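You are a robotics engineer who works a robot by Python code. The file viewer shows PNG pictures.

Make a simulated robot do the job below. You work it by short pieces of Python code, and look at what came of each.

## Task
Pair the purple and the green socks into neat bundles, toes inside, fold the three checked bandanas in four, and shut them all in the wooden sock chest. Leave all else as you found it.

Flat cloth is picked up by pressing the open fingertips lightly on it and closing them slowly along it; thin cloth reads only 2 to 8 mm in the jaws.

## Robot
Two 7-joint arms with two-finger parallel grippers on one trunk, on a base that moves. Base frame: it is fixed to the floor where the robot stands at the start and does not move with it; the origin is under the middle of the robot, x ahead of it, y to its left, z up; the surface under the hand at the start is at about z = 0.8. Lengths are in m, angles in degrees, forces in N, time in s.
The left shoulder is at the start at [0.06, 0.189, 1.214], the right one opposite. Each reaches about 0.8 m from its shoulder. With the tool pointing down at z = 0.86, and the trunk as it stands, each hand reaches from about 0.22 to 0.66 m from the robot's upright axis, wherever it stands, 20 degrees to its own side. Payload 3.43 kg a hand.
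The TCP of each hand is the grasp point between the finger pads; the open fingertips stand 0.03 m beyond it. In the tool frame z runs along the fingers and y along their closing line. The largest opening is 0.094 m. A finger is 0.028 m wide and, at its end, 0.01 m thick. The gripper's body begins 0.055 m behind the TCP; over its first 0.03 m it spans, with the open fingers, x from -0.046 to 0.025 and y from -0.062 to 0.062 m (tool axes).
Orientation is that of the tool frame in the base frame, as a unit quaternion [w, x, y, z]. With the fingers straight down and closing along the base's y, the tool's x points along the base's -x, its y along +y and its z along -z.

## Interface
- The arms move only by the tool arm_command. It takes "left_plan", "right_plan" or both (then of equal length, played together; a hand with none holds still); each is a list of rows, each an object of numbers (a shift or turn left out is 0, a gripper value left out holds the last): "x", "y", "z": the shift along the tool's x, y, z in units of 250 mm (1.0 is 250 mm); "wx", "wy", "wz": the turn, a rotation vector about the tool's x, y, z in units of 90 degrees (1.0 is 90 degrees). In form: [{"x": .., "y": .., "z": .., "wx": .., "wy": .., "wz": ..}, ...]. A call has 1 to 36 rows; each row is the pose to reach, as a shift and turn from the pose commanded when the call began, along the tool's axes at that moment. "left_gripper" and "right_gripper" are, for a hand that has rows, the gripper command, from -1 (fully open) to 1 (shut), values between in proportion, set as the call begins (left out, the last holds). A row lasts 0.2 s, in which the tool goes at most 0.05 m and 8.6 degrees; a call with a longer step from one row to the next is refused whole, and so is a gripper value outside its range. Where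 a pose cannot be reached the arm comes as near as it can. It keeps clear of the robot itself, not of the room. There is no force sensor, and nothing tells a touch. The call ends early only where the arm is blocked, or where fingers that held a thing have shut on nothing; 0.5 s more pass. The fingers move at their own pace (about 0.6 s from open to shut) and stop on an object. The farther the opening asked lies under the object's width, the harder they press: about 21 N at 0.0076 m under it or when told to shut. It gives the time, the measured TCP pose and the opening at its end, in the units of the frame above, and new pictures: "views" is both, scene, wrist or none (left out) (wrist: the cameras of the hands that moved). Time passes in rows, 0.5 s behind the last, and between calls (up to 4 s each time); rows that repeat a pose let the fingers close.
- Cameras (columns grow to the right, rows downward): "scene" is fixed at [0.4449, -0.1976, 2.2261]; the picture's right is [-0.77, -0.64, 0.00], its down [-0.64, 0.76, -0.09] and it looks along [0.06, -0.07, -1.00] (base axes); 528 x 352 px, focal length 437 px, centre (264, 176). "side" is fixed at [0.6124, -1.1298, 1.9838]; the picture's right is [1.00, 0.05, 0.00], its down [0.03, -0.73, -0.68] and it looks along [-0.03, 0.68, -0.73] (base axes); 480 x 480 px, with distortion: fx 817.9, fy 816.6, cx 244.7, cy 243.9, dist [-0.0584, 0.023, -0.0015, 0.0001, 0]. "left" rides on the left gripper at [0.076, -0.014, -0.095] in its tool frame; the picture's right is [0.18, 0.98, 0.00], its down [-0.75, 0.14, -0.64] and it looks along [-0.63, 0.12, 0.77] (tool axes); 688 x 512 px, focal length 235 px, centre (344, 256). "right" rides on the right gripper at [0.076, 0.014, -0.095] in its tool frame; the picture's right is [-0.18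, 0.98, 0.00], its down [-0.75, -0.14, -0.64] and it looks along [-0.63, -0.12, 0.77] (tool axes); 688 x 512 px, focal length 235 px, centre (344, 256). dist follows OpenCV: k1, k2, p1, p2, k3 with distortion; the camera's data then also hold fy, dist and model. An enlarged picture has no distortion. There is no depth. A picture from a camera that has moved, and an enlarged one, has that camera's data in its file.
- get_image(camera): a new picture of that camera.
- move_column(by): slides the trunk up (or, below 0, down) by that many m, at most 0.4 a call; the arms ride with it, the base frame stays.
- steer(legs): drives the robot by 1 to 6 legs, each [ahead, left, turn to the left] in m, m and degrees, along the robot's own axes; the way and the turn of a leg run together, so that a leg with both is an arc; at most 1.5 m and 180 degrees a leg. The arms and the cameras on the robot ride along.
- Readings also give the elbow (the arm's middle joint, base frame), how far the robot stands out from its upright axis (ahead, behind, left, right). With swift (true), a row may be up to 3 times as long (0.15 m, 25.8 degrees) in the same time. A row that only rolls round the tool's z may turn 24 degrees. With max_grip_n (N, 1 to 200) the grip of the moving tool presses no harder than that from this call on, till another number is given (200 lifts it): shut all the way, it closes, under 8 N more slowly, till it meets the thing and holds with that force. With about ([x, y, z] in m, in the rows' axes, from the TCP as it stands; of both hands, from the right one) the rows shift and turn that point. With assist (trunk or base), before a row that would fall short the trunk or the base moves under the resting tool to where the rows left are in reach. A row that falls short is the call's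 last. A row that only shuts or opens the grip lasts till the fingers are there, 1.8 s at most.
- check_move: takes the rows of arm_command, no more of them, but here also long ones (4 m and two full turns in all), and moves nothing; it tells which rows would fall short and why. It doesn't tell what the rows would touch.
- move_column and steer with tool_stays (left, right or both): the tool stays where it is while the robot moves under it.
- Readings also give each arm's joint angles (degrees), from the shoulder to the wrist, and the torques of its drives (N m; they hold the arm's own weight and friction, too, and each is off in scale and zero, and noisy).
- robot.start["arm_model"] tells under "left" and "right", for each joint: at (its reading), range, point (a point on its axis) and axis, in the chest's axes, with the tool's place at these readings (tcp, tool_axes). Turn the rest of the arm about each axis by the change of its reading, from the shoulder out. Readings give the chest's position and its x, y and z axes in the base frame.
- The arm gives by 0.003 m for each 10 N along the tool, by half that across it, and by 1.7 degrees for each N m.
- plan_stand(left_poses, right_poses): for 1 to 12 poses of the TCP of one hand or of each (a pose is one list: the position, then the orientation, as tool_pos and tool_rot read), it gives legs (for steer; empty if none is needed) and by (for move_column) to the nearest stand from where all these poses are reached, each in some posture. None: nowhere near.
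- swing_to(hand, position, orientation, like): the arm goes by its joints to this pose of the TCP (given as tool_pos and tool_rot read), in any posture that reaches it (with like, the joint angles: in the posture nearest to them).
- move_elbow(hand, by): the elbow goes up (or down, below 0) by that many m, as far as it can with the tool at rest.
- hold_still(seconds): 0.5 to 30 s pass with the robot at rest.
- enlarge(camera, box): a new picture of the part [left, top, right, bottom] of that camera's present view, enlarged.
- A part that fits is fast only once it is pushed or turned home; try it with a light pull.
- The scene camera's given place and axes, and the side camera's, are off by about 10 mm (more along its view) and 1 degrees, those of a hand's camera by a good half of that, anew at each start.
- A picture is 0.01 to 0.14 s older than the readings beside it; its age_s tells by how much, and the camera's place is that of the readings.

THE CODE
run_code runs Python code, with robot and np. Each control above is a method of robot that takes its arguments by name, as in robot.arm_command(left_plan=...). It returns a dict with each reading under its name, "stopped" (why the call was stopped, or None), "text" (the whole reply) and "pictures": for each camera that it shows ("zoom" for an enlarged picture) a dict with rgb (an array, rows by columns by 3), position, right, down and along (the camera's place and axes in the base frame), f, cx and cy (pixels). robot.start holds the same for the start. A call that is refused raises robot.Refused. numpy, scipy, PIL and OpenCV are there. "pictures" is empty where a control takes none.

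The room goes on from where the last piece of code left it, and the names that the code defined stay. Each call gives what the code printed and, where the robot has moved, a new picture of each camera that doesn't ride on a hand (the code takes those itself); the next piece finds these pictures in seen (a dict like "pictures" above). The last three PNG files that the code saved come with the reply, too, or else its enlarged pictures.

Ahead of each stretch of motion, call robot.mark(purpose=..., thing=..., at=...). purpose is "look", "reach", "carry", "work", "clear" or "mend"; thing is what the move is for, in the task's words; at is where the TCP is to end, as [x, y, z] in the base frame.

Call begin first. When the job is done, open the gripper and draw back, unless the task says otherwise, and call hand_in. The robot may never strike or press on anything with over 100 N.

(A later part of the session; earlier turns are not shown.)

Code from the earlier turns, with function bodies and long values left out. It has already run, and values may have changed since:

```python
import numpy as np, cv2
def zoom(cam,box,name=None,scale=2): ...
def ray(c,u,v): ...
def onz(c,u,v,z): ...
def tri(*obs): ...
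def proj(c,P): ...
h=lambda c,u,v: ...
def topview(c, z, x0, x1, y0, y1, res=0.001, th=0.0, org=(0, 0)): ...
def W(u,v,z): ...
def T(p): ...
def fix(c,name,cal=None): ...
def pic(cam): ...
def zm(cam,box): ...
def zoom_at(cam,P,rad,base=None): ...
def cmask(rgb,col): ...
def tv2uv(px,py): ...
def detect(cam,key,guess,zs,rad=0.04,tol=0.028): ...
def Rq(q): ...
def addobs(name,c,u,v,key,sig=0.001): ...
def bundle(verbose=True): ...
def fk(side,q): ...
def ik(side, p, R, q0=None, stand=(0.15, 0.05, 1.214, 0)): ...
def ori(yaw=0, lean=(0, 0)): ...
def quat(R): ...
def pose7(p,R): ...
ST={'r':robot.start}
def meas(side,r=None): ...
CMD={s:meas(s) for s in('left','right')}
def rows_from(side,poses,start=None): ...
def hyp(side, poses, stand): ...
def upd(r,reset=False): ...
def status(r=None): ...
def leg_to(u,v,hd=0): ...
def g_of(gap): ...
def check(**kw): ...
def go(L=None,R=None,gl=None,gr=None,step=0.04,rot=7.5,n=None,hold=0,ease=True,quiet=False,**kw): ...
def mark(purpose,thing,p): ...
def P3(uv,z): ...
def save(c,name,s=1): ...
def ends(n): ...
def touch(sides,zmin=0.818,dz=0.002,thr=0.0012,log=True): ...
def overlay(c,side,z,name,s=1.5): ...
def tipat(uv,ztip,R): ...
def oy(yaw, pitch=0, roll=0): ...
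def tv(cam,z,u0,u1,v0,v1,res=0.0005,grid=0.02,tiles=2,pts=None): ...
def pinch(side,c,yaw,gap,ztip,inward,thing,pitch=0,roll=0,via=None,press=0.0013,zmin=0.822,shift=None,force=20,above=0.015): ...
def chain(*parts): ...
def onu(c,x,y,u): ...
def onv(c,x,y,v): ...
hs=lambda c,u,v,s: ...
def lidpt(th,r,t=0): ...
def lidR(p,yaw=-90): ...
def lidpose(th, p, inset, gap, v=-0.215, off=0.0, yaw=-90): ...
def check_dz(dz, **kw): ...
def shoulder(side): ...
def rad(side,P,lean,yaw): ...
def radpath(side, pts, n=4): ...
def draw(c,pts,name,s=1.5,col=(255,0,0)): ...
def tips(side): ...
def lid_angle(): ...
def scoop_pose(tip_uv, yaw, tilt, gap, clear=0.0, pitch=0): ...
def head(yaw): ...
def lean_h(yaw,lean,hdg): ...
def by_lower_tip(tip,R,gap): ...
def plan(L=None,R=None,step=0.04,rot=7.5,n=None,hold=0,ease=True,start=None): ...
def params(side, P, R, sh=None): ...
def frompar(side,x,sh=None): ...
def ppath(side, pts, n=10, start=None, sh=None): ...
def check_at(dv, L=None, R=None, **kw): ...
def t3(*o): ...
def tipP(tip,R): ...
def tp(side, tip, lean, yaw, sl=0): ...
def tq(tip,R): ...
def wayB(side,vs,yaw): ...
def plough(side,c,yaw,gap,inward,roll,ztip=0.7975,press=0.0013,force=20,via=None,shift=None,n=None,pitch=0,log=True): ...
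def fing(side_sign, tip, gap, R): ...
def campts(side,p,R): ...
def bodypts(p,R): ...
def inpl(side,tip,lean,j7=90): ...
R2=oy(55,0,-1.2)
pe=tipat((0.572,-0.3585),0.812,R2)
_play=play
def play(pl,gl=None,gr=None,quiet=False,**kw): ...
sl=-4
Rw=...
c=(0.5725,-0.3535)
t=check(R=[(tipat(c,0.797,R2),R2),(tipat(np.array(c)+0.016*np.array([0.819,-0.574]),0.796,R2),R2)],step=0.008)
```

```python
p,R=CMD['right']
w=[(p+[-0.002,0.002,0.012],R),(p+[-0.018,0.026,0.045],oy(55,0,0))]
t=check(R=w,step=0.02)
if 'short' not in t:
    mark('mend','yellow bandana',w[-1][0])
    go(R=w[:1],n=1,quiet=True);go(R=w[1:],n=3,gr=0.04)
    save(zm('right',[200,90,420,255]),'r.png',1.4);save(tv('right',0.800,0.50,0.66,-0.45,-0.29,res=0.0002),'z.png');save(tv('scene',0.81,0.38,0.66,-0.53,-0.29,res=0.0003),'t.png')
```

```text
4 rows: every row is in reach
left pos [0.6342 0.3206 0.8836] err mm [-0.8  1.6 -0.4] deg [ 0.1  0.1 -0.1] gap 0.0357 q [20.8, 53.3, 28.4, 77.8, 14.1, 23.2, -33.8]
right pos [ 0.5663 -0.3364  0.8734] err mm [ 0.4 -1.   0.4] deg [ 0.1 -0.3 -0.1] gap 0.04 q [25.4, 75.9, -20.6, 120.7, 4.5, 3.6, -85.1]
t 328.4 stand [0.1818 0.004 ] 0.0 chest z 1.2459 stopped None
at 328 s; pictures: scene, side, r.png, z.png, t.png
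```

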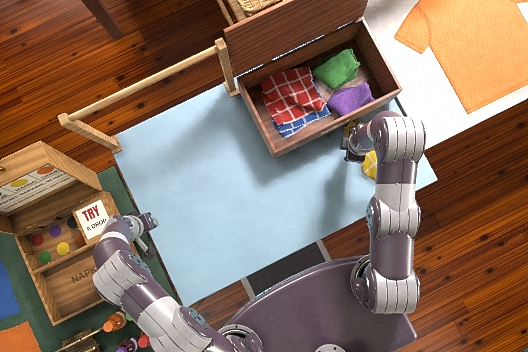

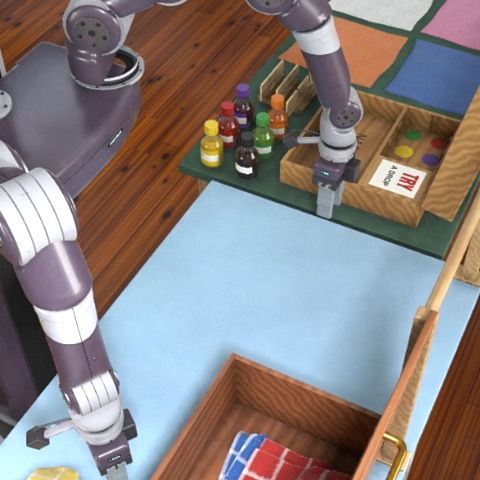

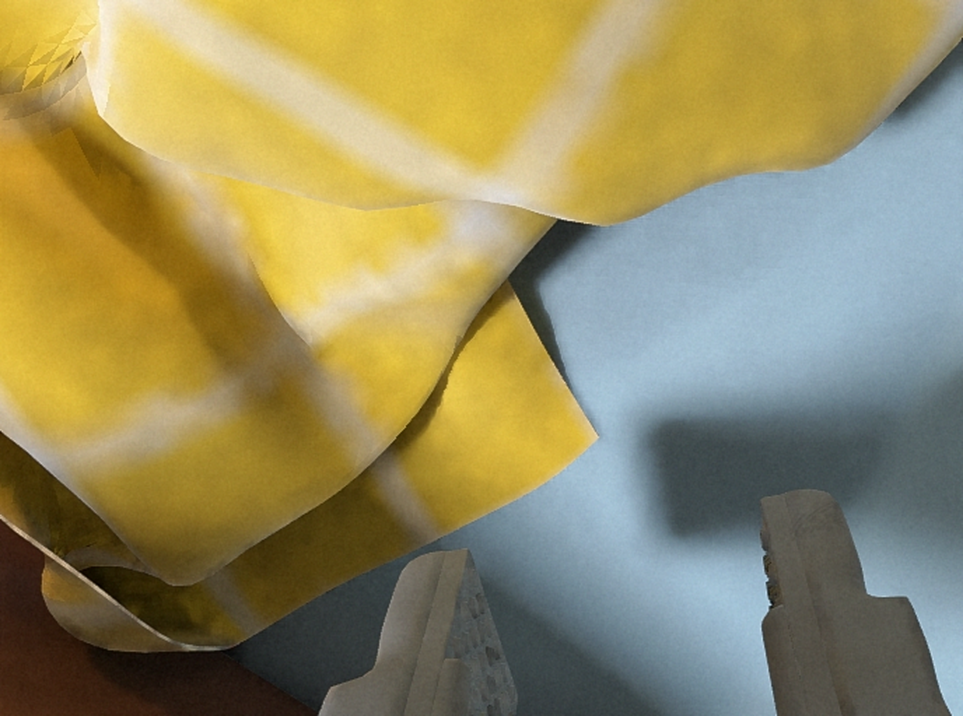

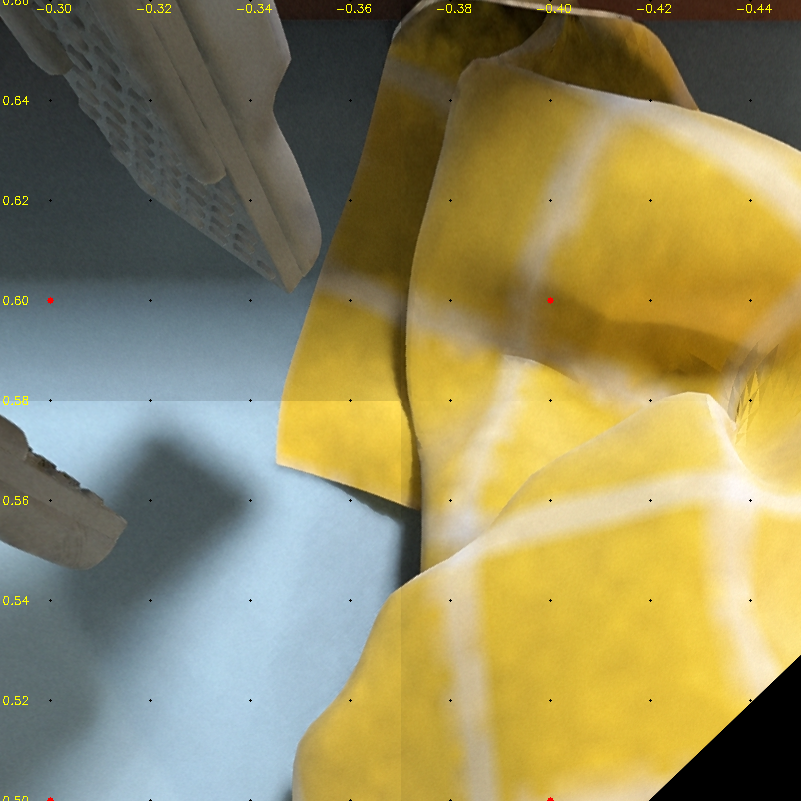

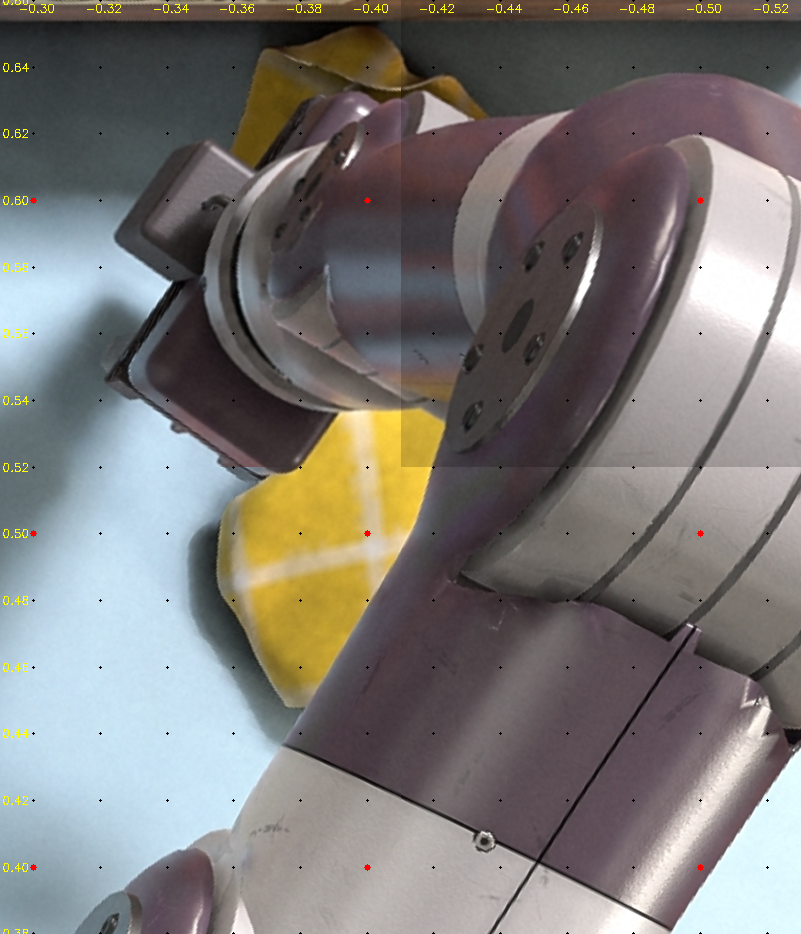

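```python
R2=oy(75,0,-2.0);c=(0.5795,-0.3505);d=np.array([0.966,-0.259])
via=[(tipat((0.576,-0.346),0.825,oy(70,0,-1)),oy(70,0,-1)),(tipat(c,0.809,R2),R2)]
t=check(R=via+[(tipat(c,0.797,R2),R2),(tipat(np.array(c)+0.016*d,0.796,R2),R2)],step=0.012)
if 'short' not in t:
    mark('mend','yellow bandana',tipat(c,0.798,R2))
    go(R=via+[(tipat(c,0.7978,R2),R2)],step=0.018,gr=0.036)
    save(zm('right',[240,110,440,260]),'r.png',1.4)
```

```text
7 rows: every row is in reach
left pos [0.6341 0.3207 0.8837] err mm [-0.9  1.6 -0.3] deg [ 0.1  0.  -0.1] gap 0.0357 q [20.8, 53.3, 28.5, 77.8, 14.2, 23.1, -33.9]
right pos [ 0.58   -0.3513  0.8295] err mm [ 1.5 -1.   1.7] deg [-0.1 -0.1  0.1] gap 0.0357 q [26.6, 84.3, -20.9, 112.4, 11.4, 2.1, -113.3]
t 329.7 stand [0.1818 0.004 ] 0.0 chest z 1.2461 stopped None
at 330 s; pictures: scene, side, r.png
```

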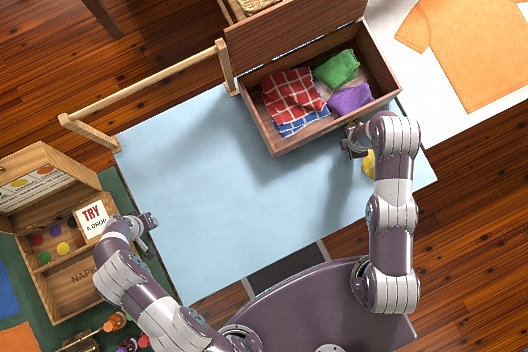

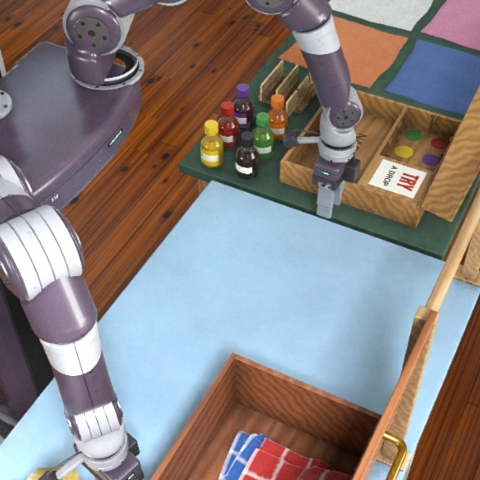

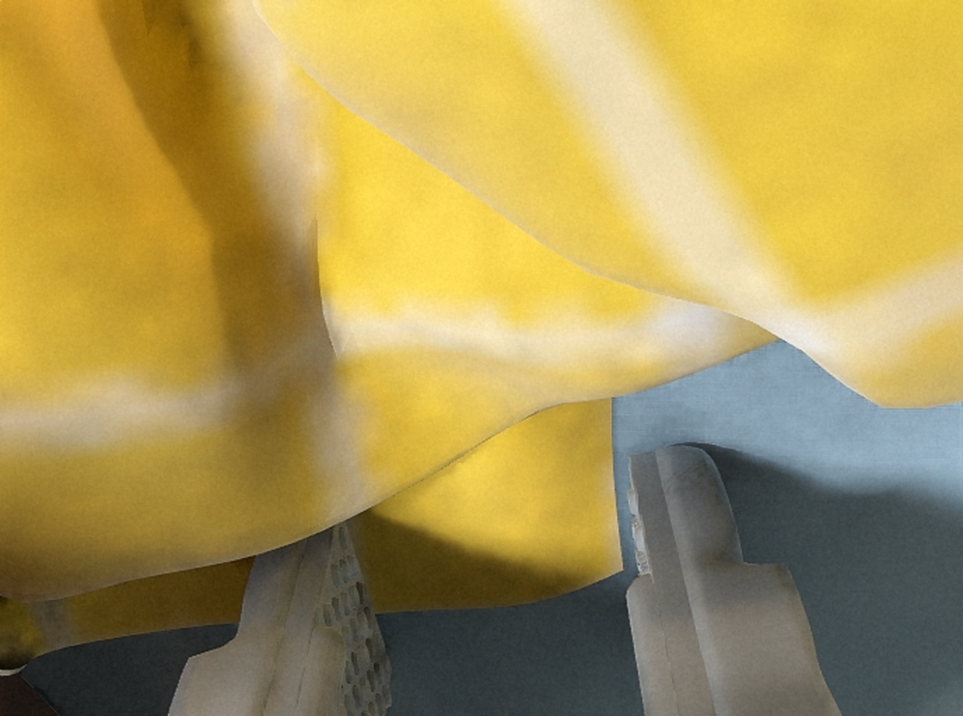

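```python
p,R=CMD['right'];p2=p+np.r_[0.0155*d,-0.0004]
go(R=[(p2,R)],gr=0,n=3,ease=False,hold=1,max_grip_n=25)
save(zm('right',[260,130,420,260]),'r.png',1.4)
```

```text
left pos [0.6342 0.3209 0.8834] err mm [-0.8  1.9 -0.6] deg [ 0.1  0.1 -0.1] gap 0.0357 q [20.7, 53.3, 28.4, 77.7, 14.1, 23.2, -33.8]
right pos [ 0.5941 -0.355   0.8292] err mm [ 0.6 -0.7  1.8] deg [-0.  -0.1  0.1] gap 0.0021 q [26.2, 84.7, -20.4, 108.5, 5.2, 5.1, -106.7]
t 331.0 stand [0.1818 0.004 ] 0.0 chest z 1.246 stopped None
at 331 s; pictures: scene, side, r.png
```

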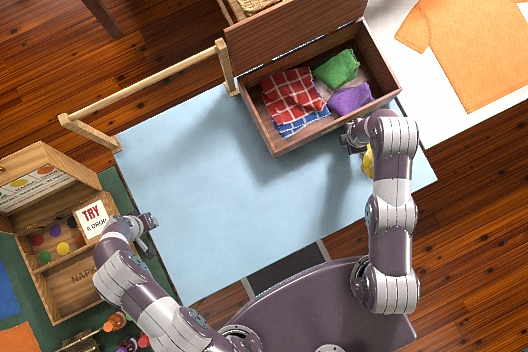

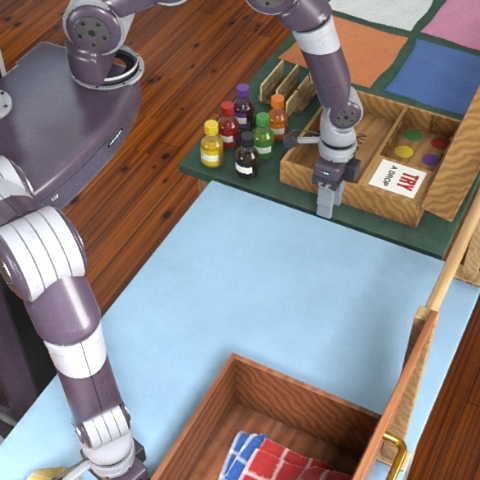

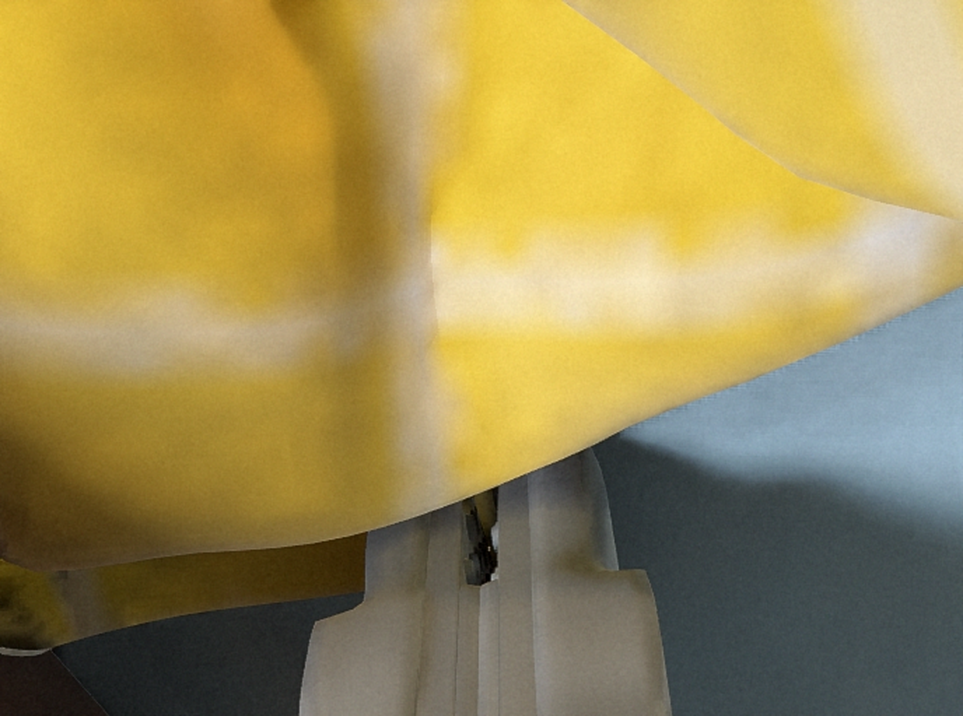

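```python
w=[inpl('right',(0.585,-0.335,0.85),0,-97),inpl('right',(0.572,-0.29,0.98),2,-92),inpl('right',(0.578,-0.19,1.14),14,-90),inpl('right',(0.61,-0.065,1.275),30,-90),inpl('right',(0.70,-0.008,1.32),41,-90),inpl('right',(0.79,-0.005,1.322),46,-90)]
Rw=ppath('right',w)
Lw=[CMD['left']]*30+ppath('left',[tp('left',(0.665,0.27,0.905),25,0),tp('left',(0.67,0.19,0.965),52,-6),tp('left',(0.655,0.10,1.0),72,-13)])
t=check(L=Lw,R=Rw,step=0.04)
if 'short' not in t:
    mark('carry','yellow bandana',Rw[-1][0])
    go(L=Lw,R=Rw,step=0.04,gl=0.04)
    save(pic('side'),'z.png',2);save(pic('right'),'r.png',1.4);save(pic('left'),'l.png',1.4)
```

```text
25 rows: every row is in reach
left pos [0.6274 0.1085 1.0089] err mm [ 0.2  1.9 -0.4] deg [0.2 0.2 0.1] gap 0.0398 q [-12.3, 2.6, 96.9, 79.3, -0.6, -70.6, 0.1]
right pos [ 0.7691 -0.0131  1.3445] err mm [-0.3 -1.6  1.7] deg [-0.1  0.2  0. ] gap 0.0021 q [-18.0, 32.2, -25.9, 100.5, 0.0, 27.3, -90.1]
t 337.8 stand [0.1818 0.004 ] 0.0 chest z 1.2449 stopped None
at 339 s; pictures: scene, side, z.png, r.png, l.png
```

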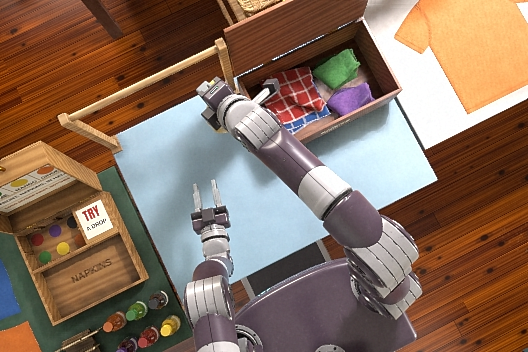

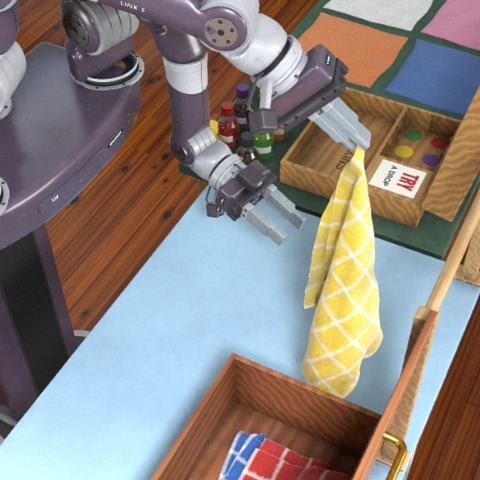

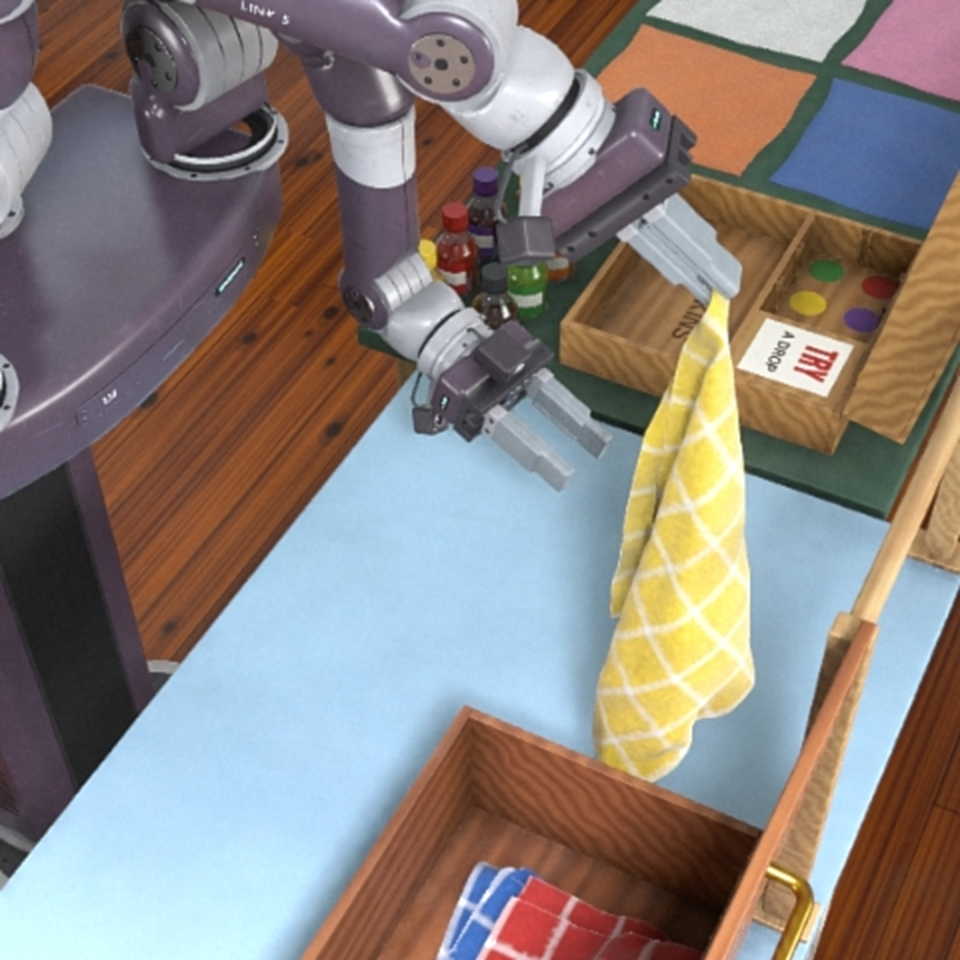

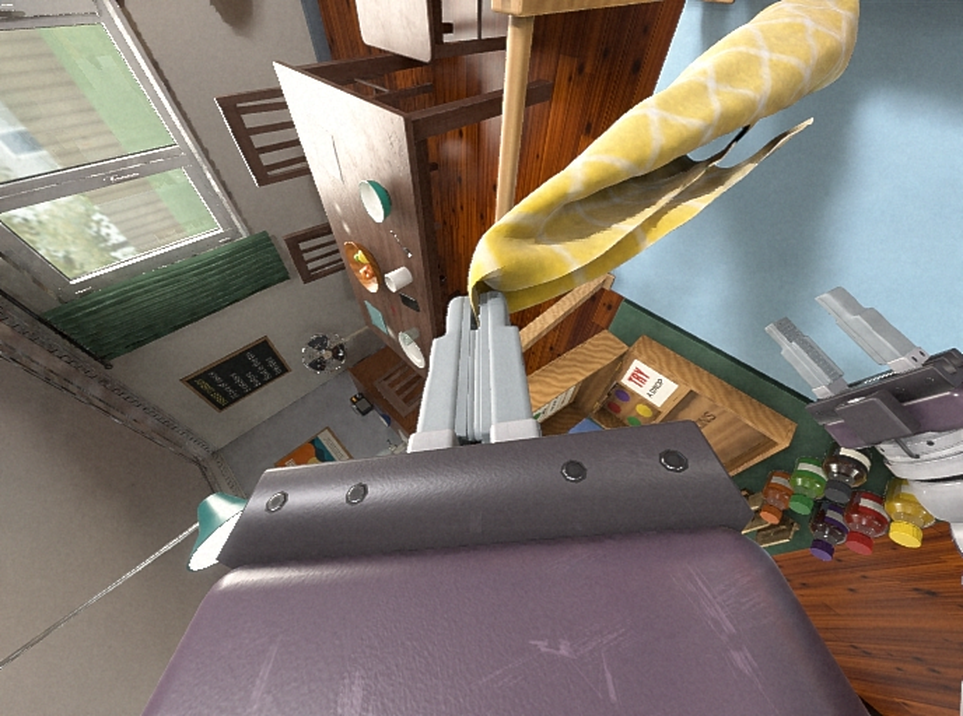

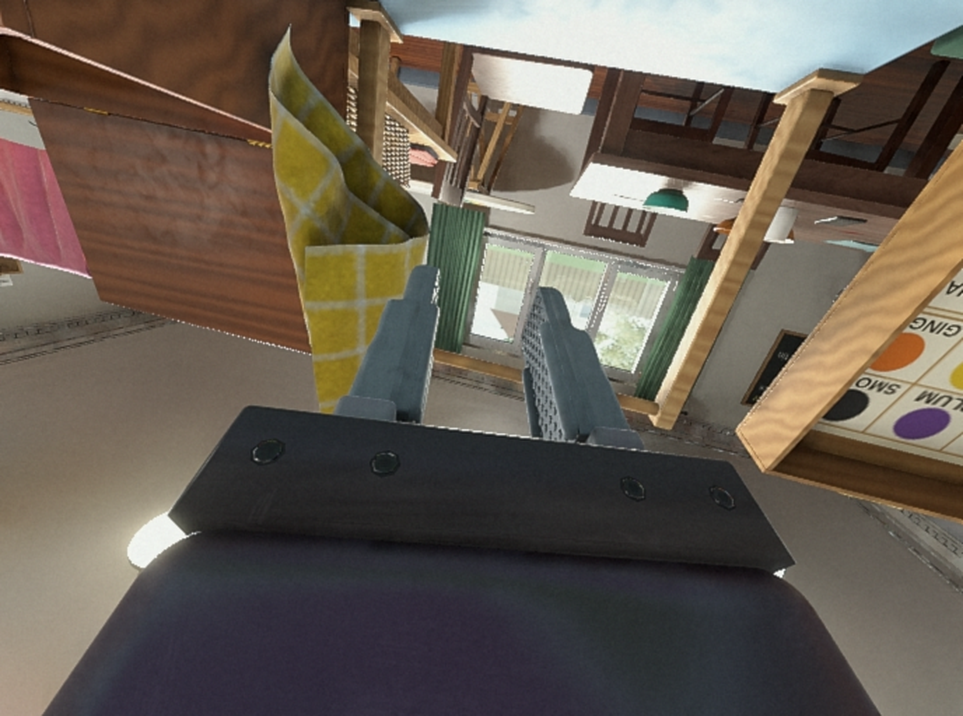

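```python
zl=zm('left',[170,10,330,300]);zr=zm('right',[440,0,640,170]);zs=zm('side',[270,130,420,400])
save(zl,'l.png',1.5);save(zr,'r.png',1.5);save(zs,'z.png',2)
```

```text
at 340 s; pictures: l.png, r.png, z.png
```

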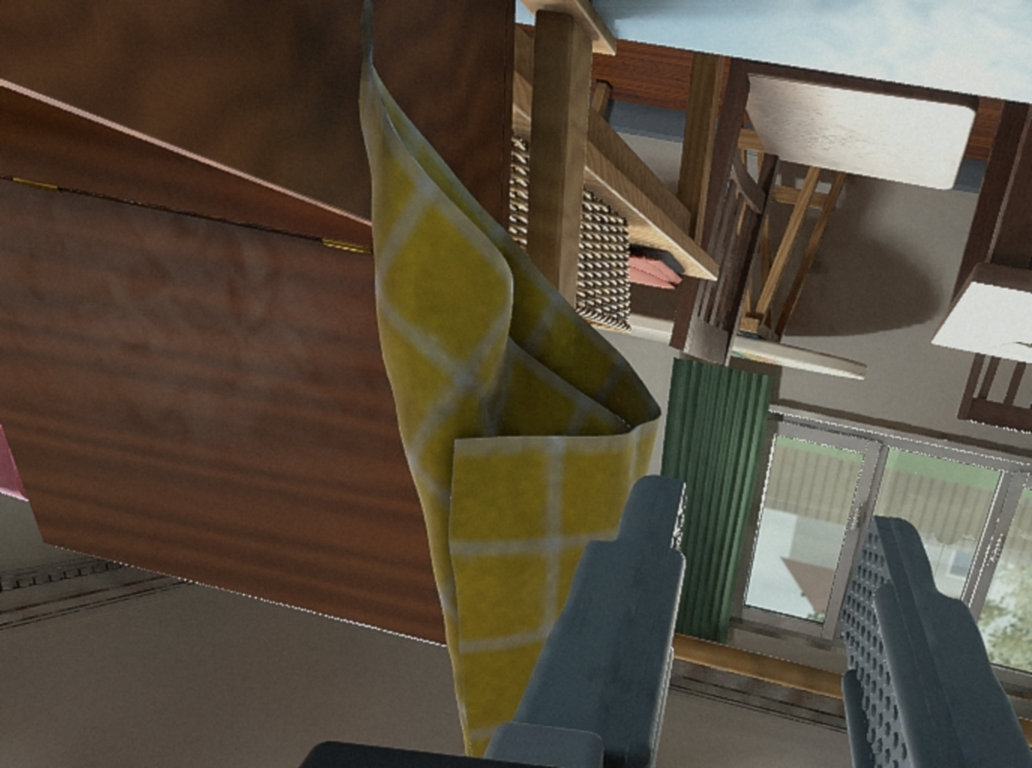

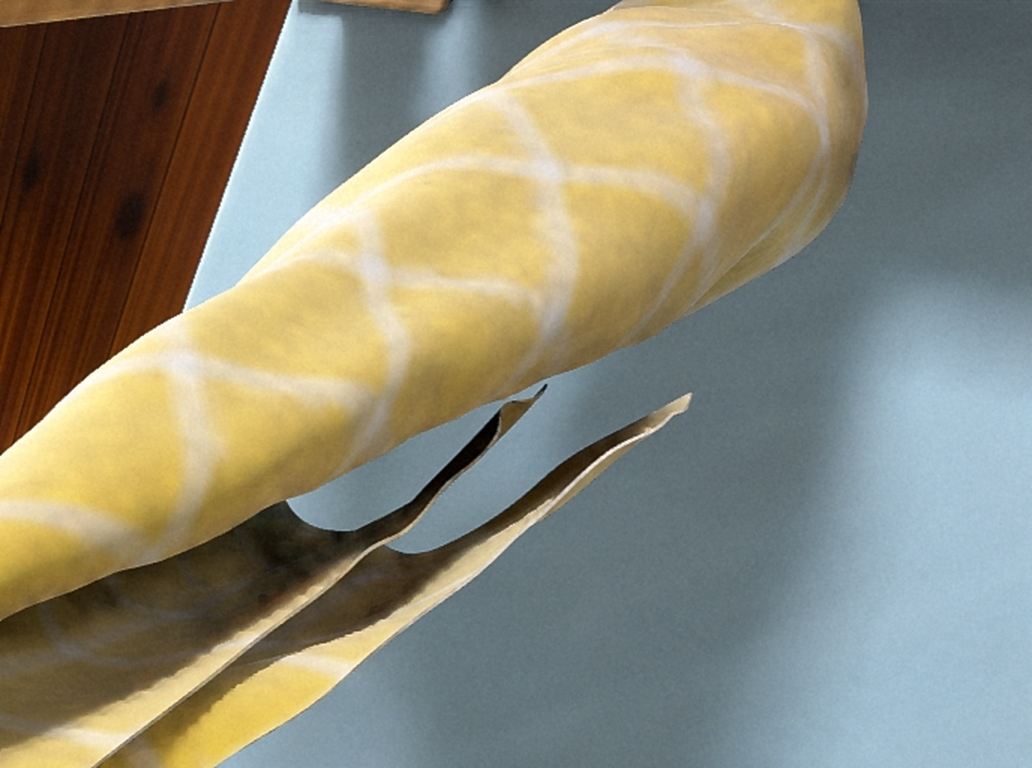

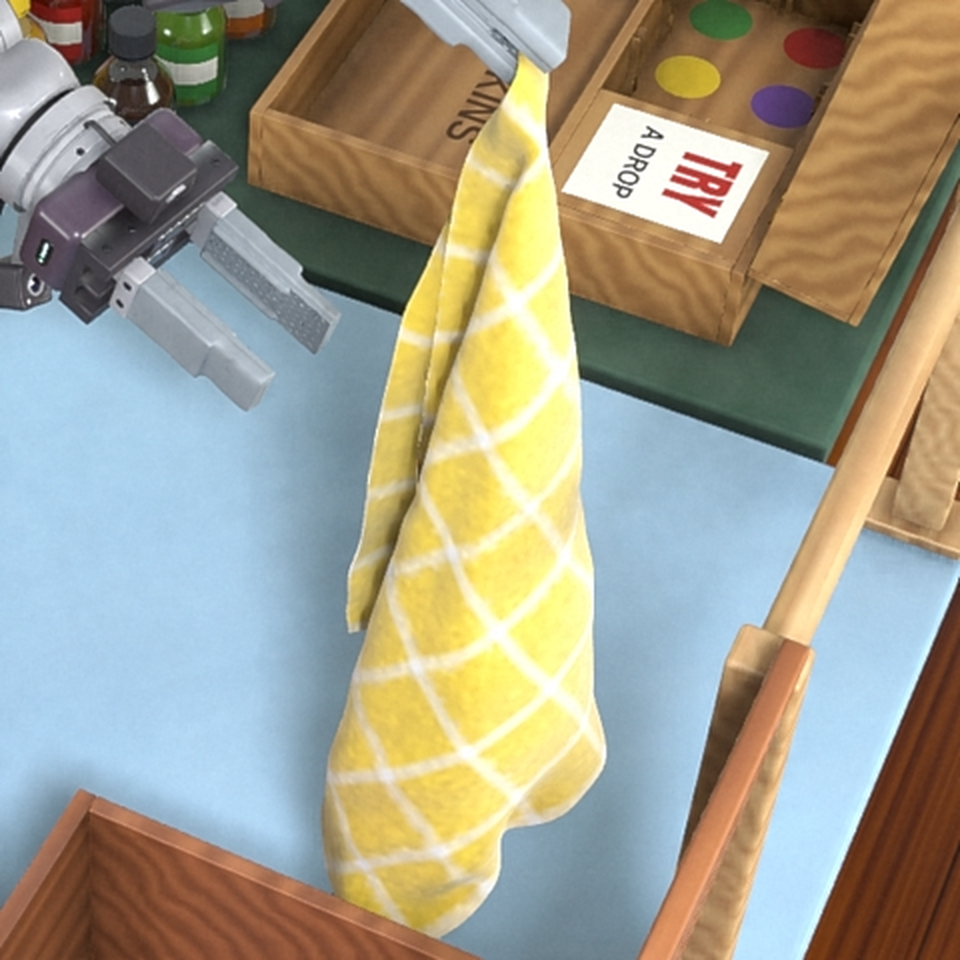

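```python
print('A',t3(hs(zl,455,439,1.5),hs(zr,691,395,1.5)),t3(hs(zl,455,439,1.5),hs(zs,348,632,2)),t3(hs(zr,691,395,1.5),hs(zs,348,632,2)))
print('hem1',[t3(hs(zl,557,436,1.5),hs(zr,x,y,1.5)) for x,y in((585,450),(540,487),(490,522))])
print('edge1',t3(hs(zl,449,547,1.5),hs(zs,352,570,2)))
for z in(0.98,1.0): print(z,[T(onz(*hs(zr,x,y,1.5),z)).round(3) for x,y in((691,395),(585,450),(490,522),(420,553),(546,386),(420,490),(340,530),(560,372),(700,310))])
zl2=zm('left',[170,10,330,300]);print(np.abs(zl2['rgb'].astype(int)-zl['rgb']).mean())
save(zl2,'l.png',1.5);save(zm('right',[300,150,420,250]),'r.png',1.5);save(zm('scene',[185,70,265,150]),'t.png',2)
```

```text
A (array([ 0.7455, -0.0337,  1.006 ]), array([2.2, 2.2])) (array([ 0.7462, -0.0374,  1.0056]), array([0.6, 0.6])) (array([ 0.7455, -0.0315,  0.9987]), array([2., 2.]))
hem1 [(array([ 0.7632, -0.0096,  0.9976]), array([5.5, 5.5])), (array([ 0.7653, -0.0049,  0.999 ]), array([0.2, 0.2])), (array([ 0.7687, -0.0004,  1.0009]), array([5.6, 5.6]))]
edge1 (array([ 0.7465, -0.04  ,  1.0497]), array([0.1, 0.1]))
0.98 [array([ 0.749, -0.026,  0.98 ]), array([ 0.763, -0.01 ,  0.98 ]), array([0.774, 0.011, 0.98 ]), array([0.787, 0.024, 0.98 ]), array([ 0.78 , -0.021,  0.98 ]), array([0.796, 0.009, 0.98 ]), array([0.811, 0.025, 0.98 ]), array([ 0.779, -0.025,  0.98 ]), array([ 0.758, -0.042,  0.98 ])]
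1.0 [array([ 0.747, -0.031,  1.   ]), array([ 0.761, -0.015,  1.   ]), array([0.771, 0.005, 1.   ]), array([0.783, 0.017, 1.   ]), array([ 0.777, -0.026,  1.   ]), array([0.792, 0.003, 1.   ]), array([0.807, 0.018, 1.   ]), array([ 0.776, -0.029,  1.   ]), array([ 0.756, -0.046,  1.   ])]
3.246789266896802
at 340 s; pictures: l.png, r.png, t.png
```

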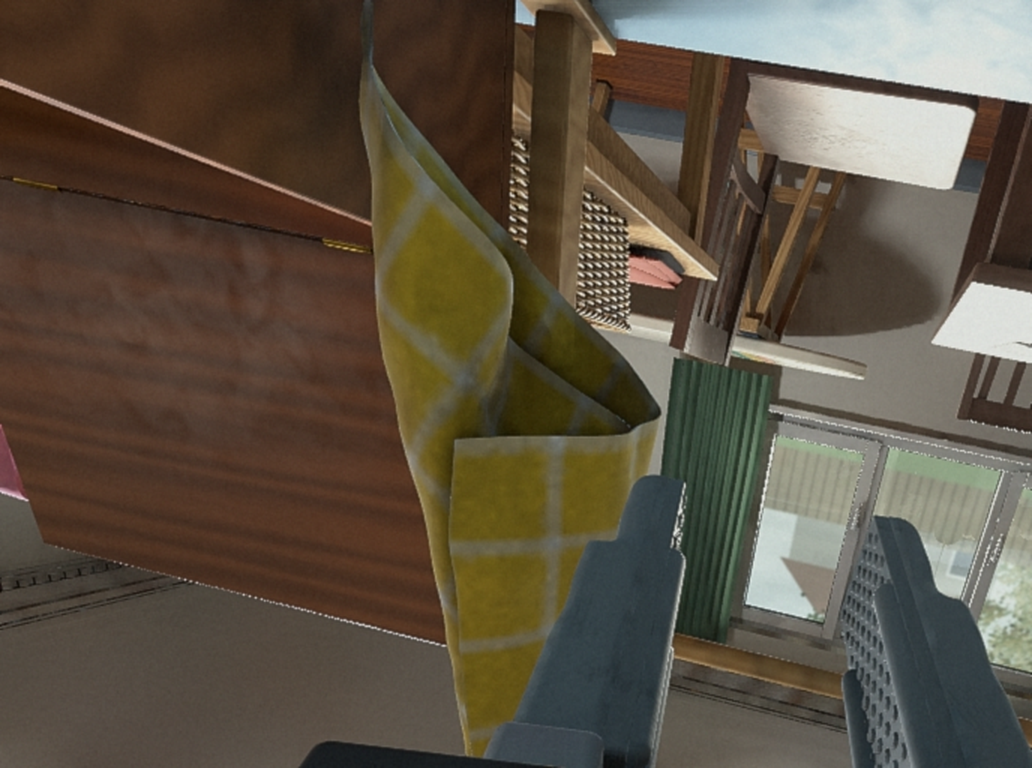

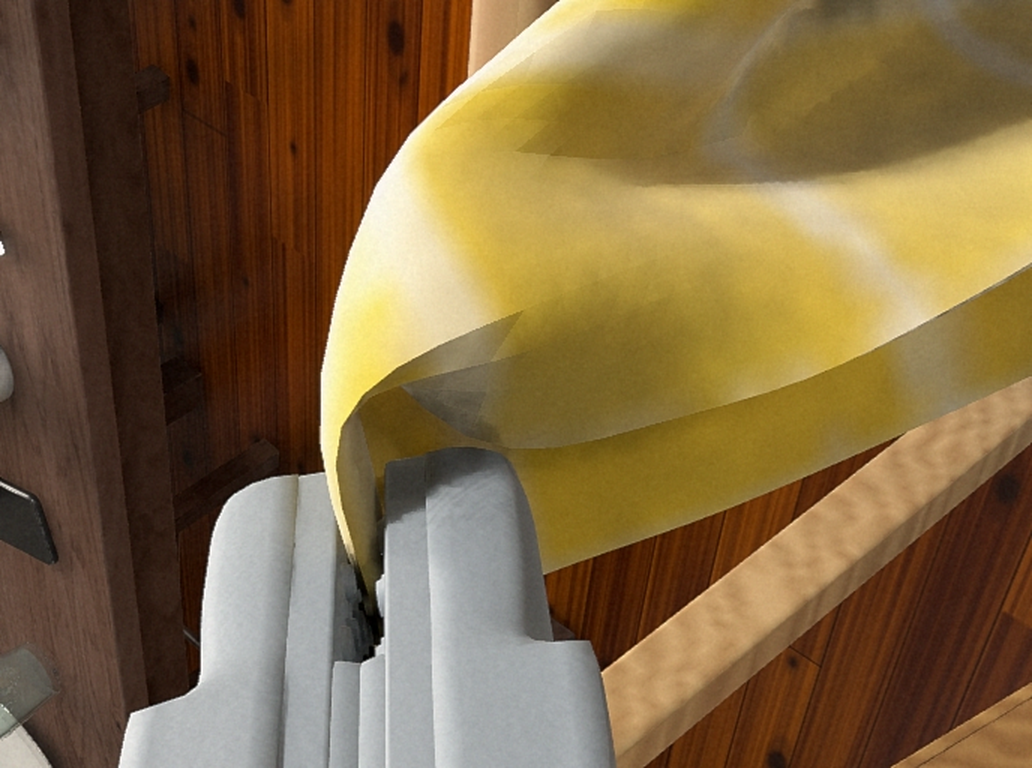

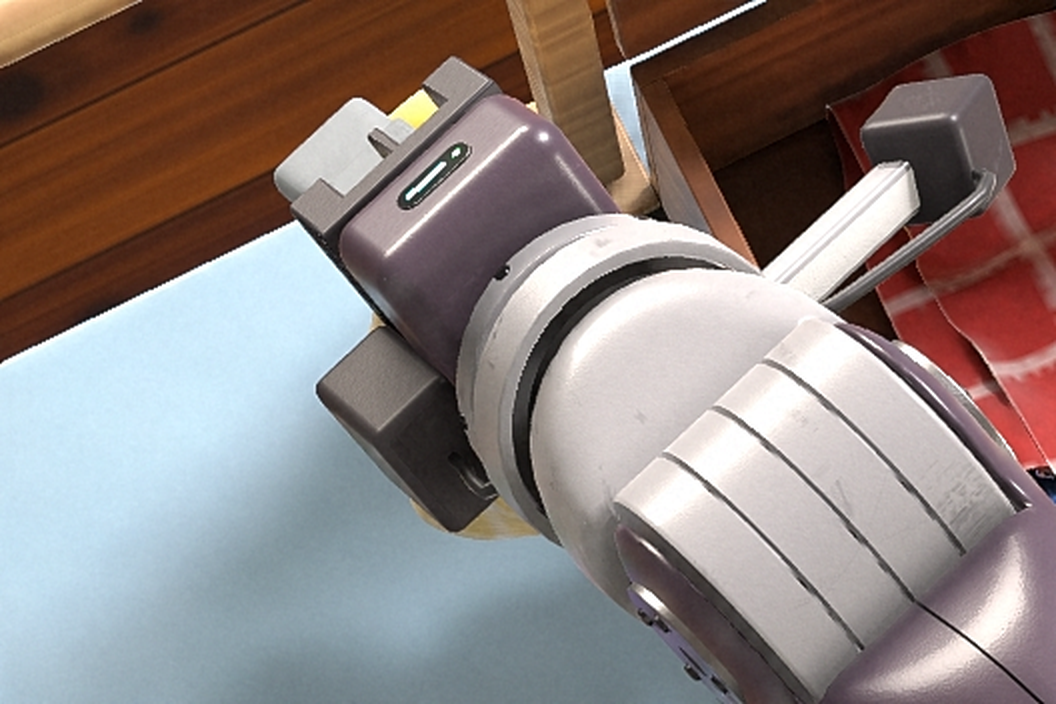

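```python
Rw=ppath('right',[tp('right',(0.785,0.05,1.322),36,45,-18)])
t=check(R=Rw,step=0.02,rot=6)
if 'short' not in t:
    mark('work','yellow bandana',Rw[-1][0])
    go(R=Rw,step=0.02,rot=6)
    save(pic('side'),'z.png',2);save(pic('right'),'r.png',1.4);save(pic('left'),'l.png',1.4)
```

```text
12 rows: every row is in reach
left pos [0.6275 0.1088 1.0088] err mm [ 0.3  2.3 -0.5] deg [0.1 0.1 0.2] gap 0.0398 q [-12.3, 2.6, 96.9, 79.4, -0.5, -70.6, 0.1]
right pos [0.7653 0.0496 1.3462] err mm [-0.4 -1.4  1.3] deg [0.1 0.  0.1] gap 0.0021 q [-31.5, 42.4, -26.6, 82.0, -27.7, 50.4, -2.0]
t 343.1 stand [0.1818 0.004 ] 0.0 chest z 1.2449 stopped None
at 345 s; pictures: scene, side, z.png, r.png, l.png
```

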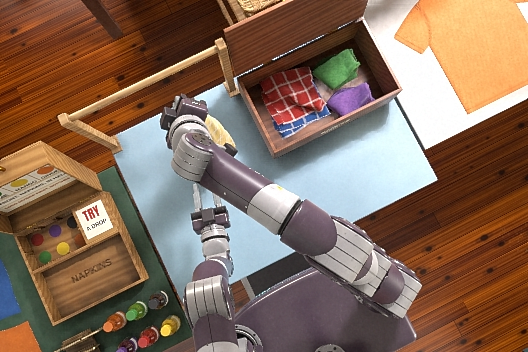

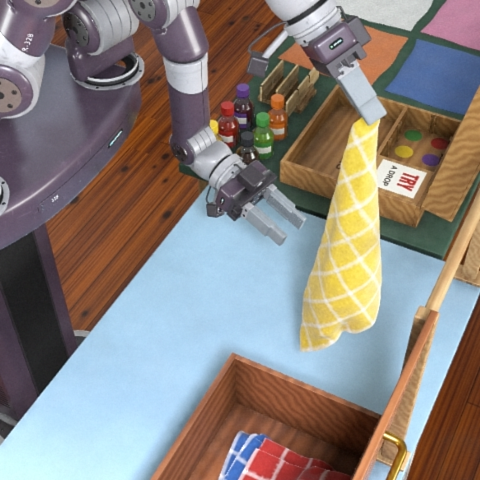

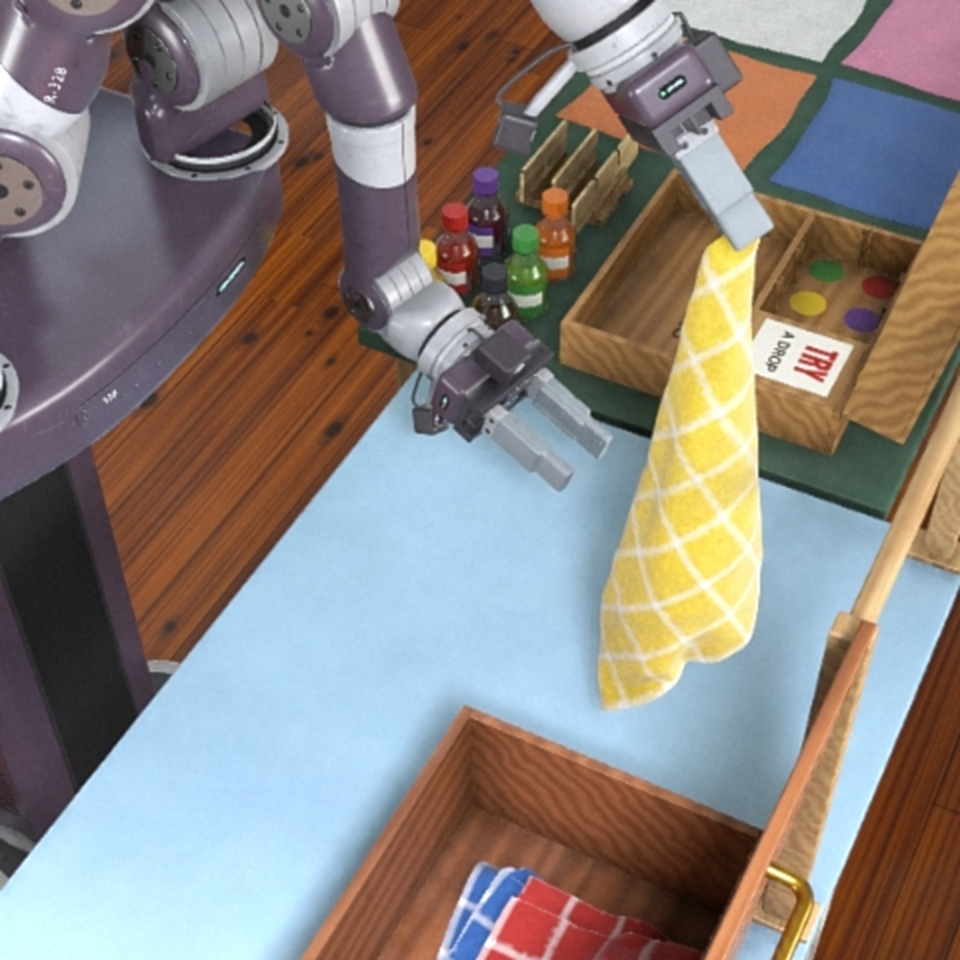

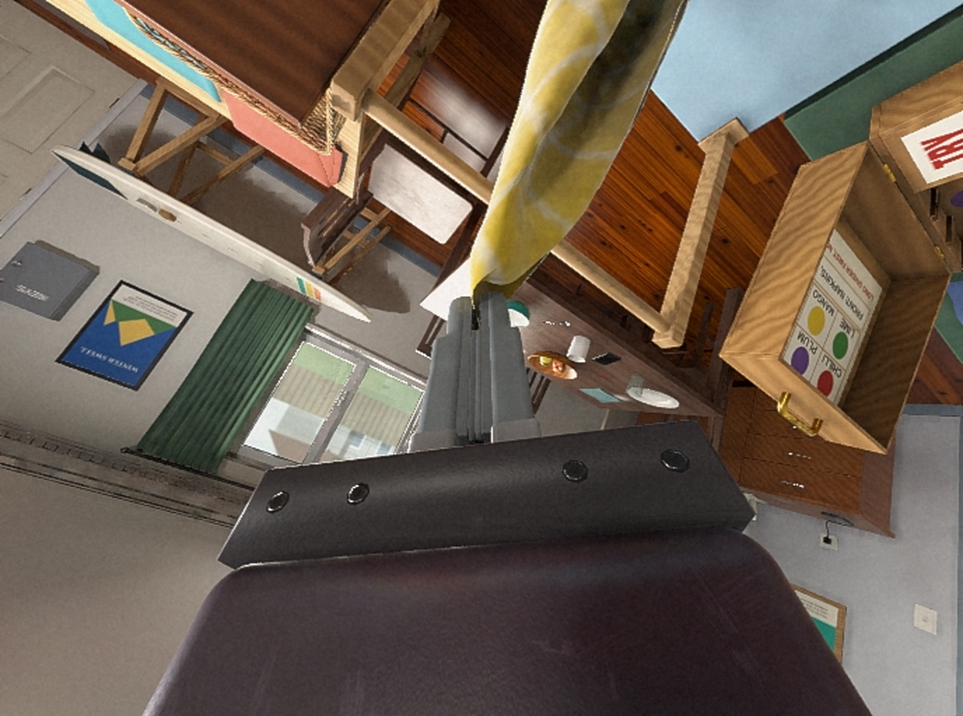

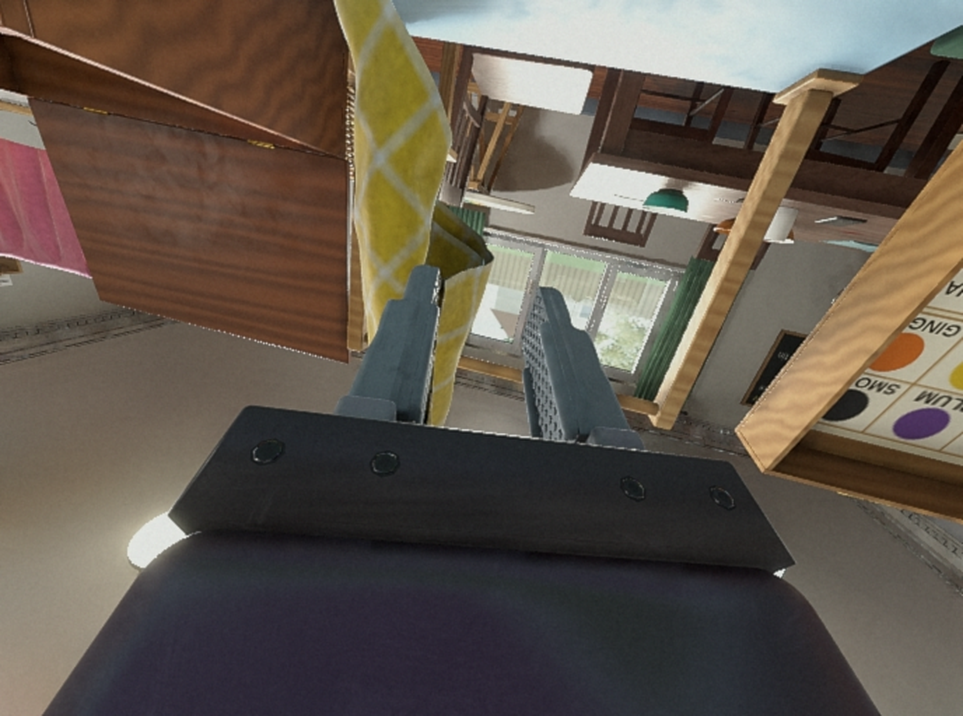

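```python
zl=zm('left',[250,110,390,290]);zc=zm('scene',[175,100,255,200]);zs=zm('side',[280,220,400,360])
save(zl,'l.png',1.5);save(zc,'t.png',2);save(zs,'z.png',2)
```

```text
at 345 s; pictures: l.png, t.png, z.png
```

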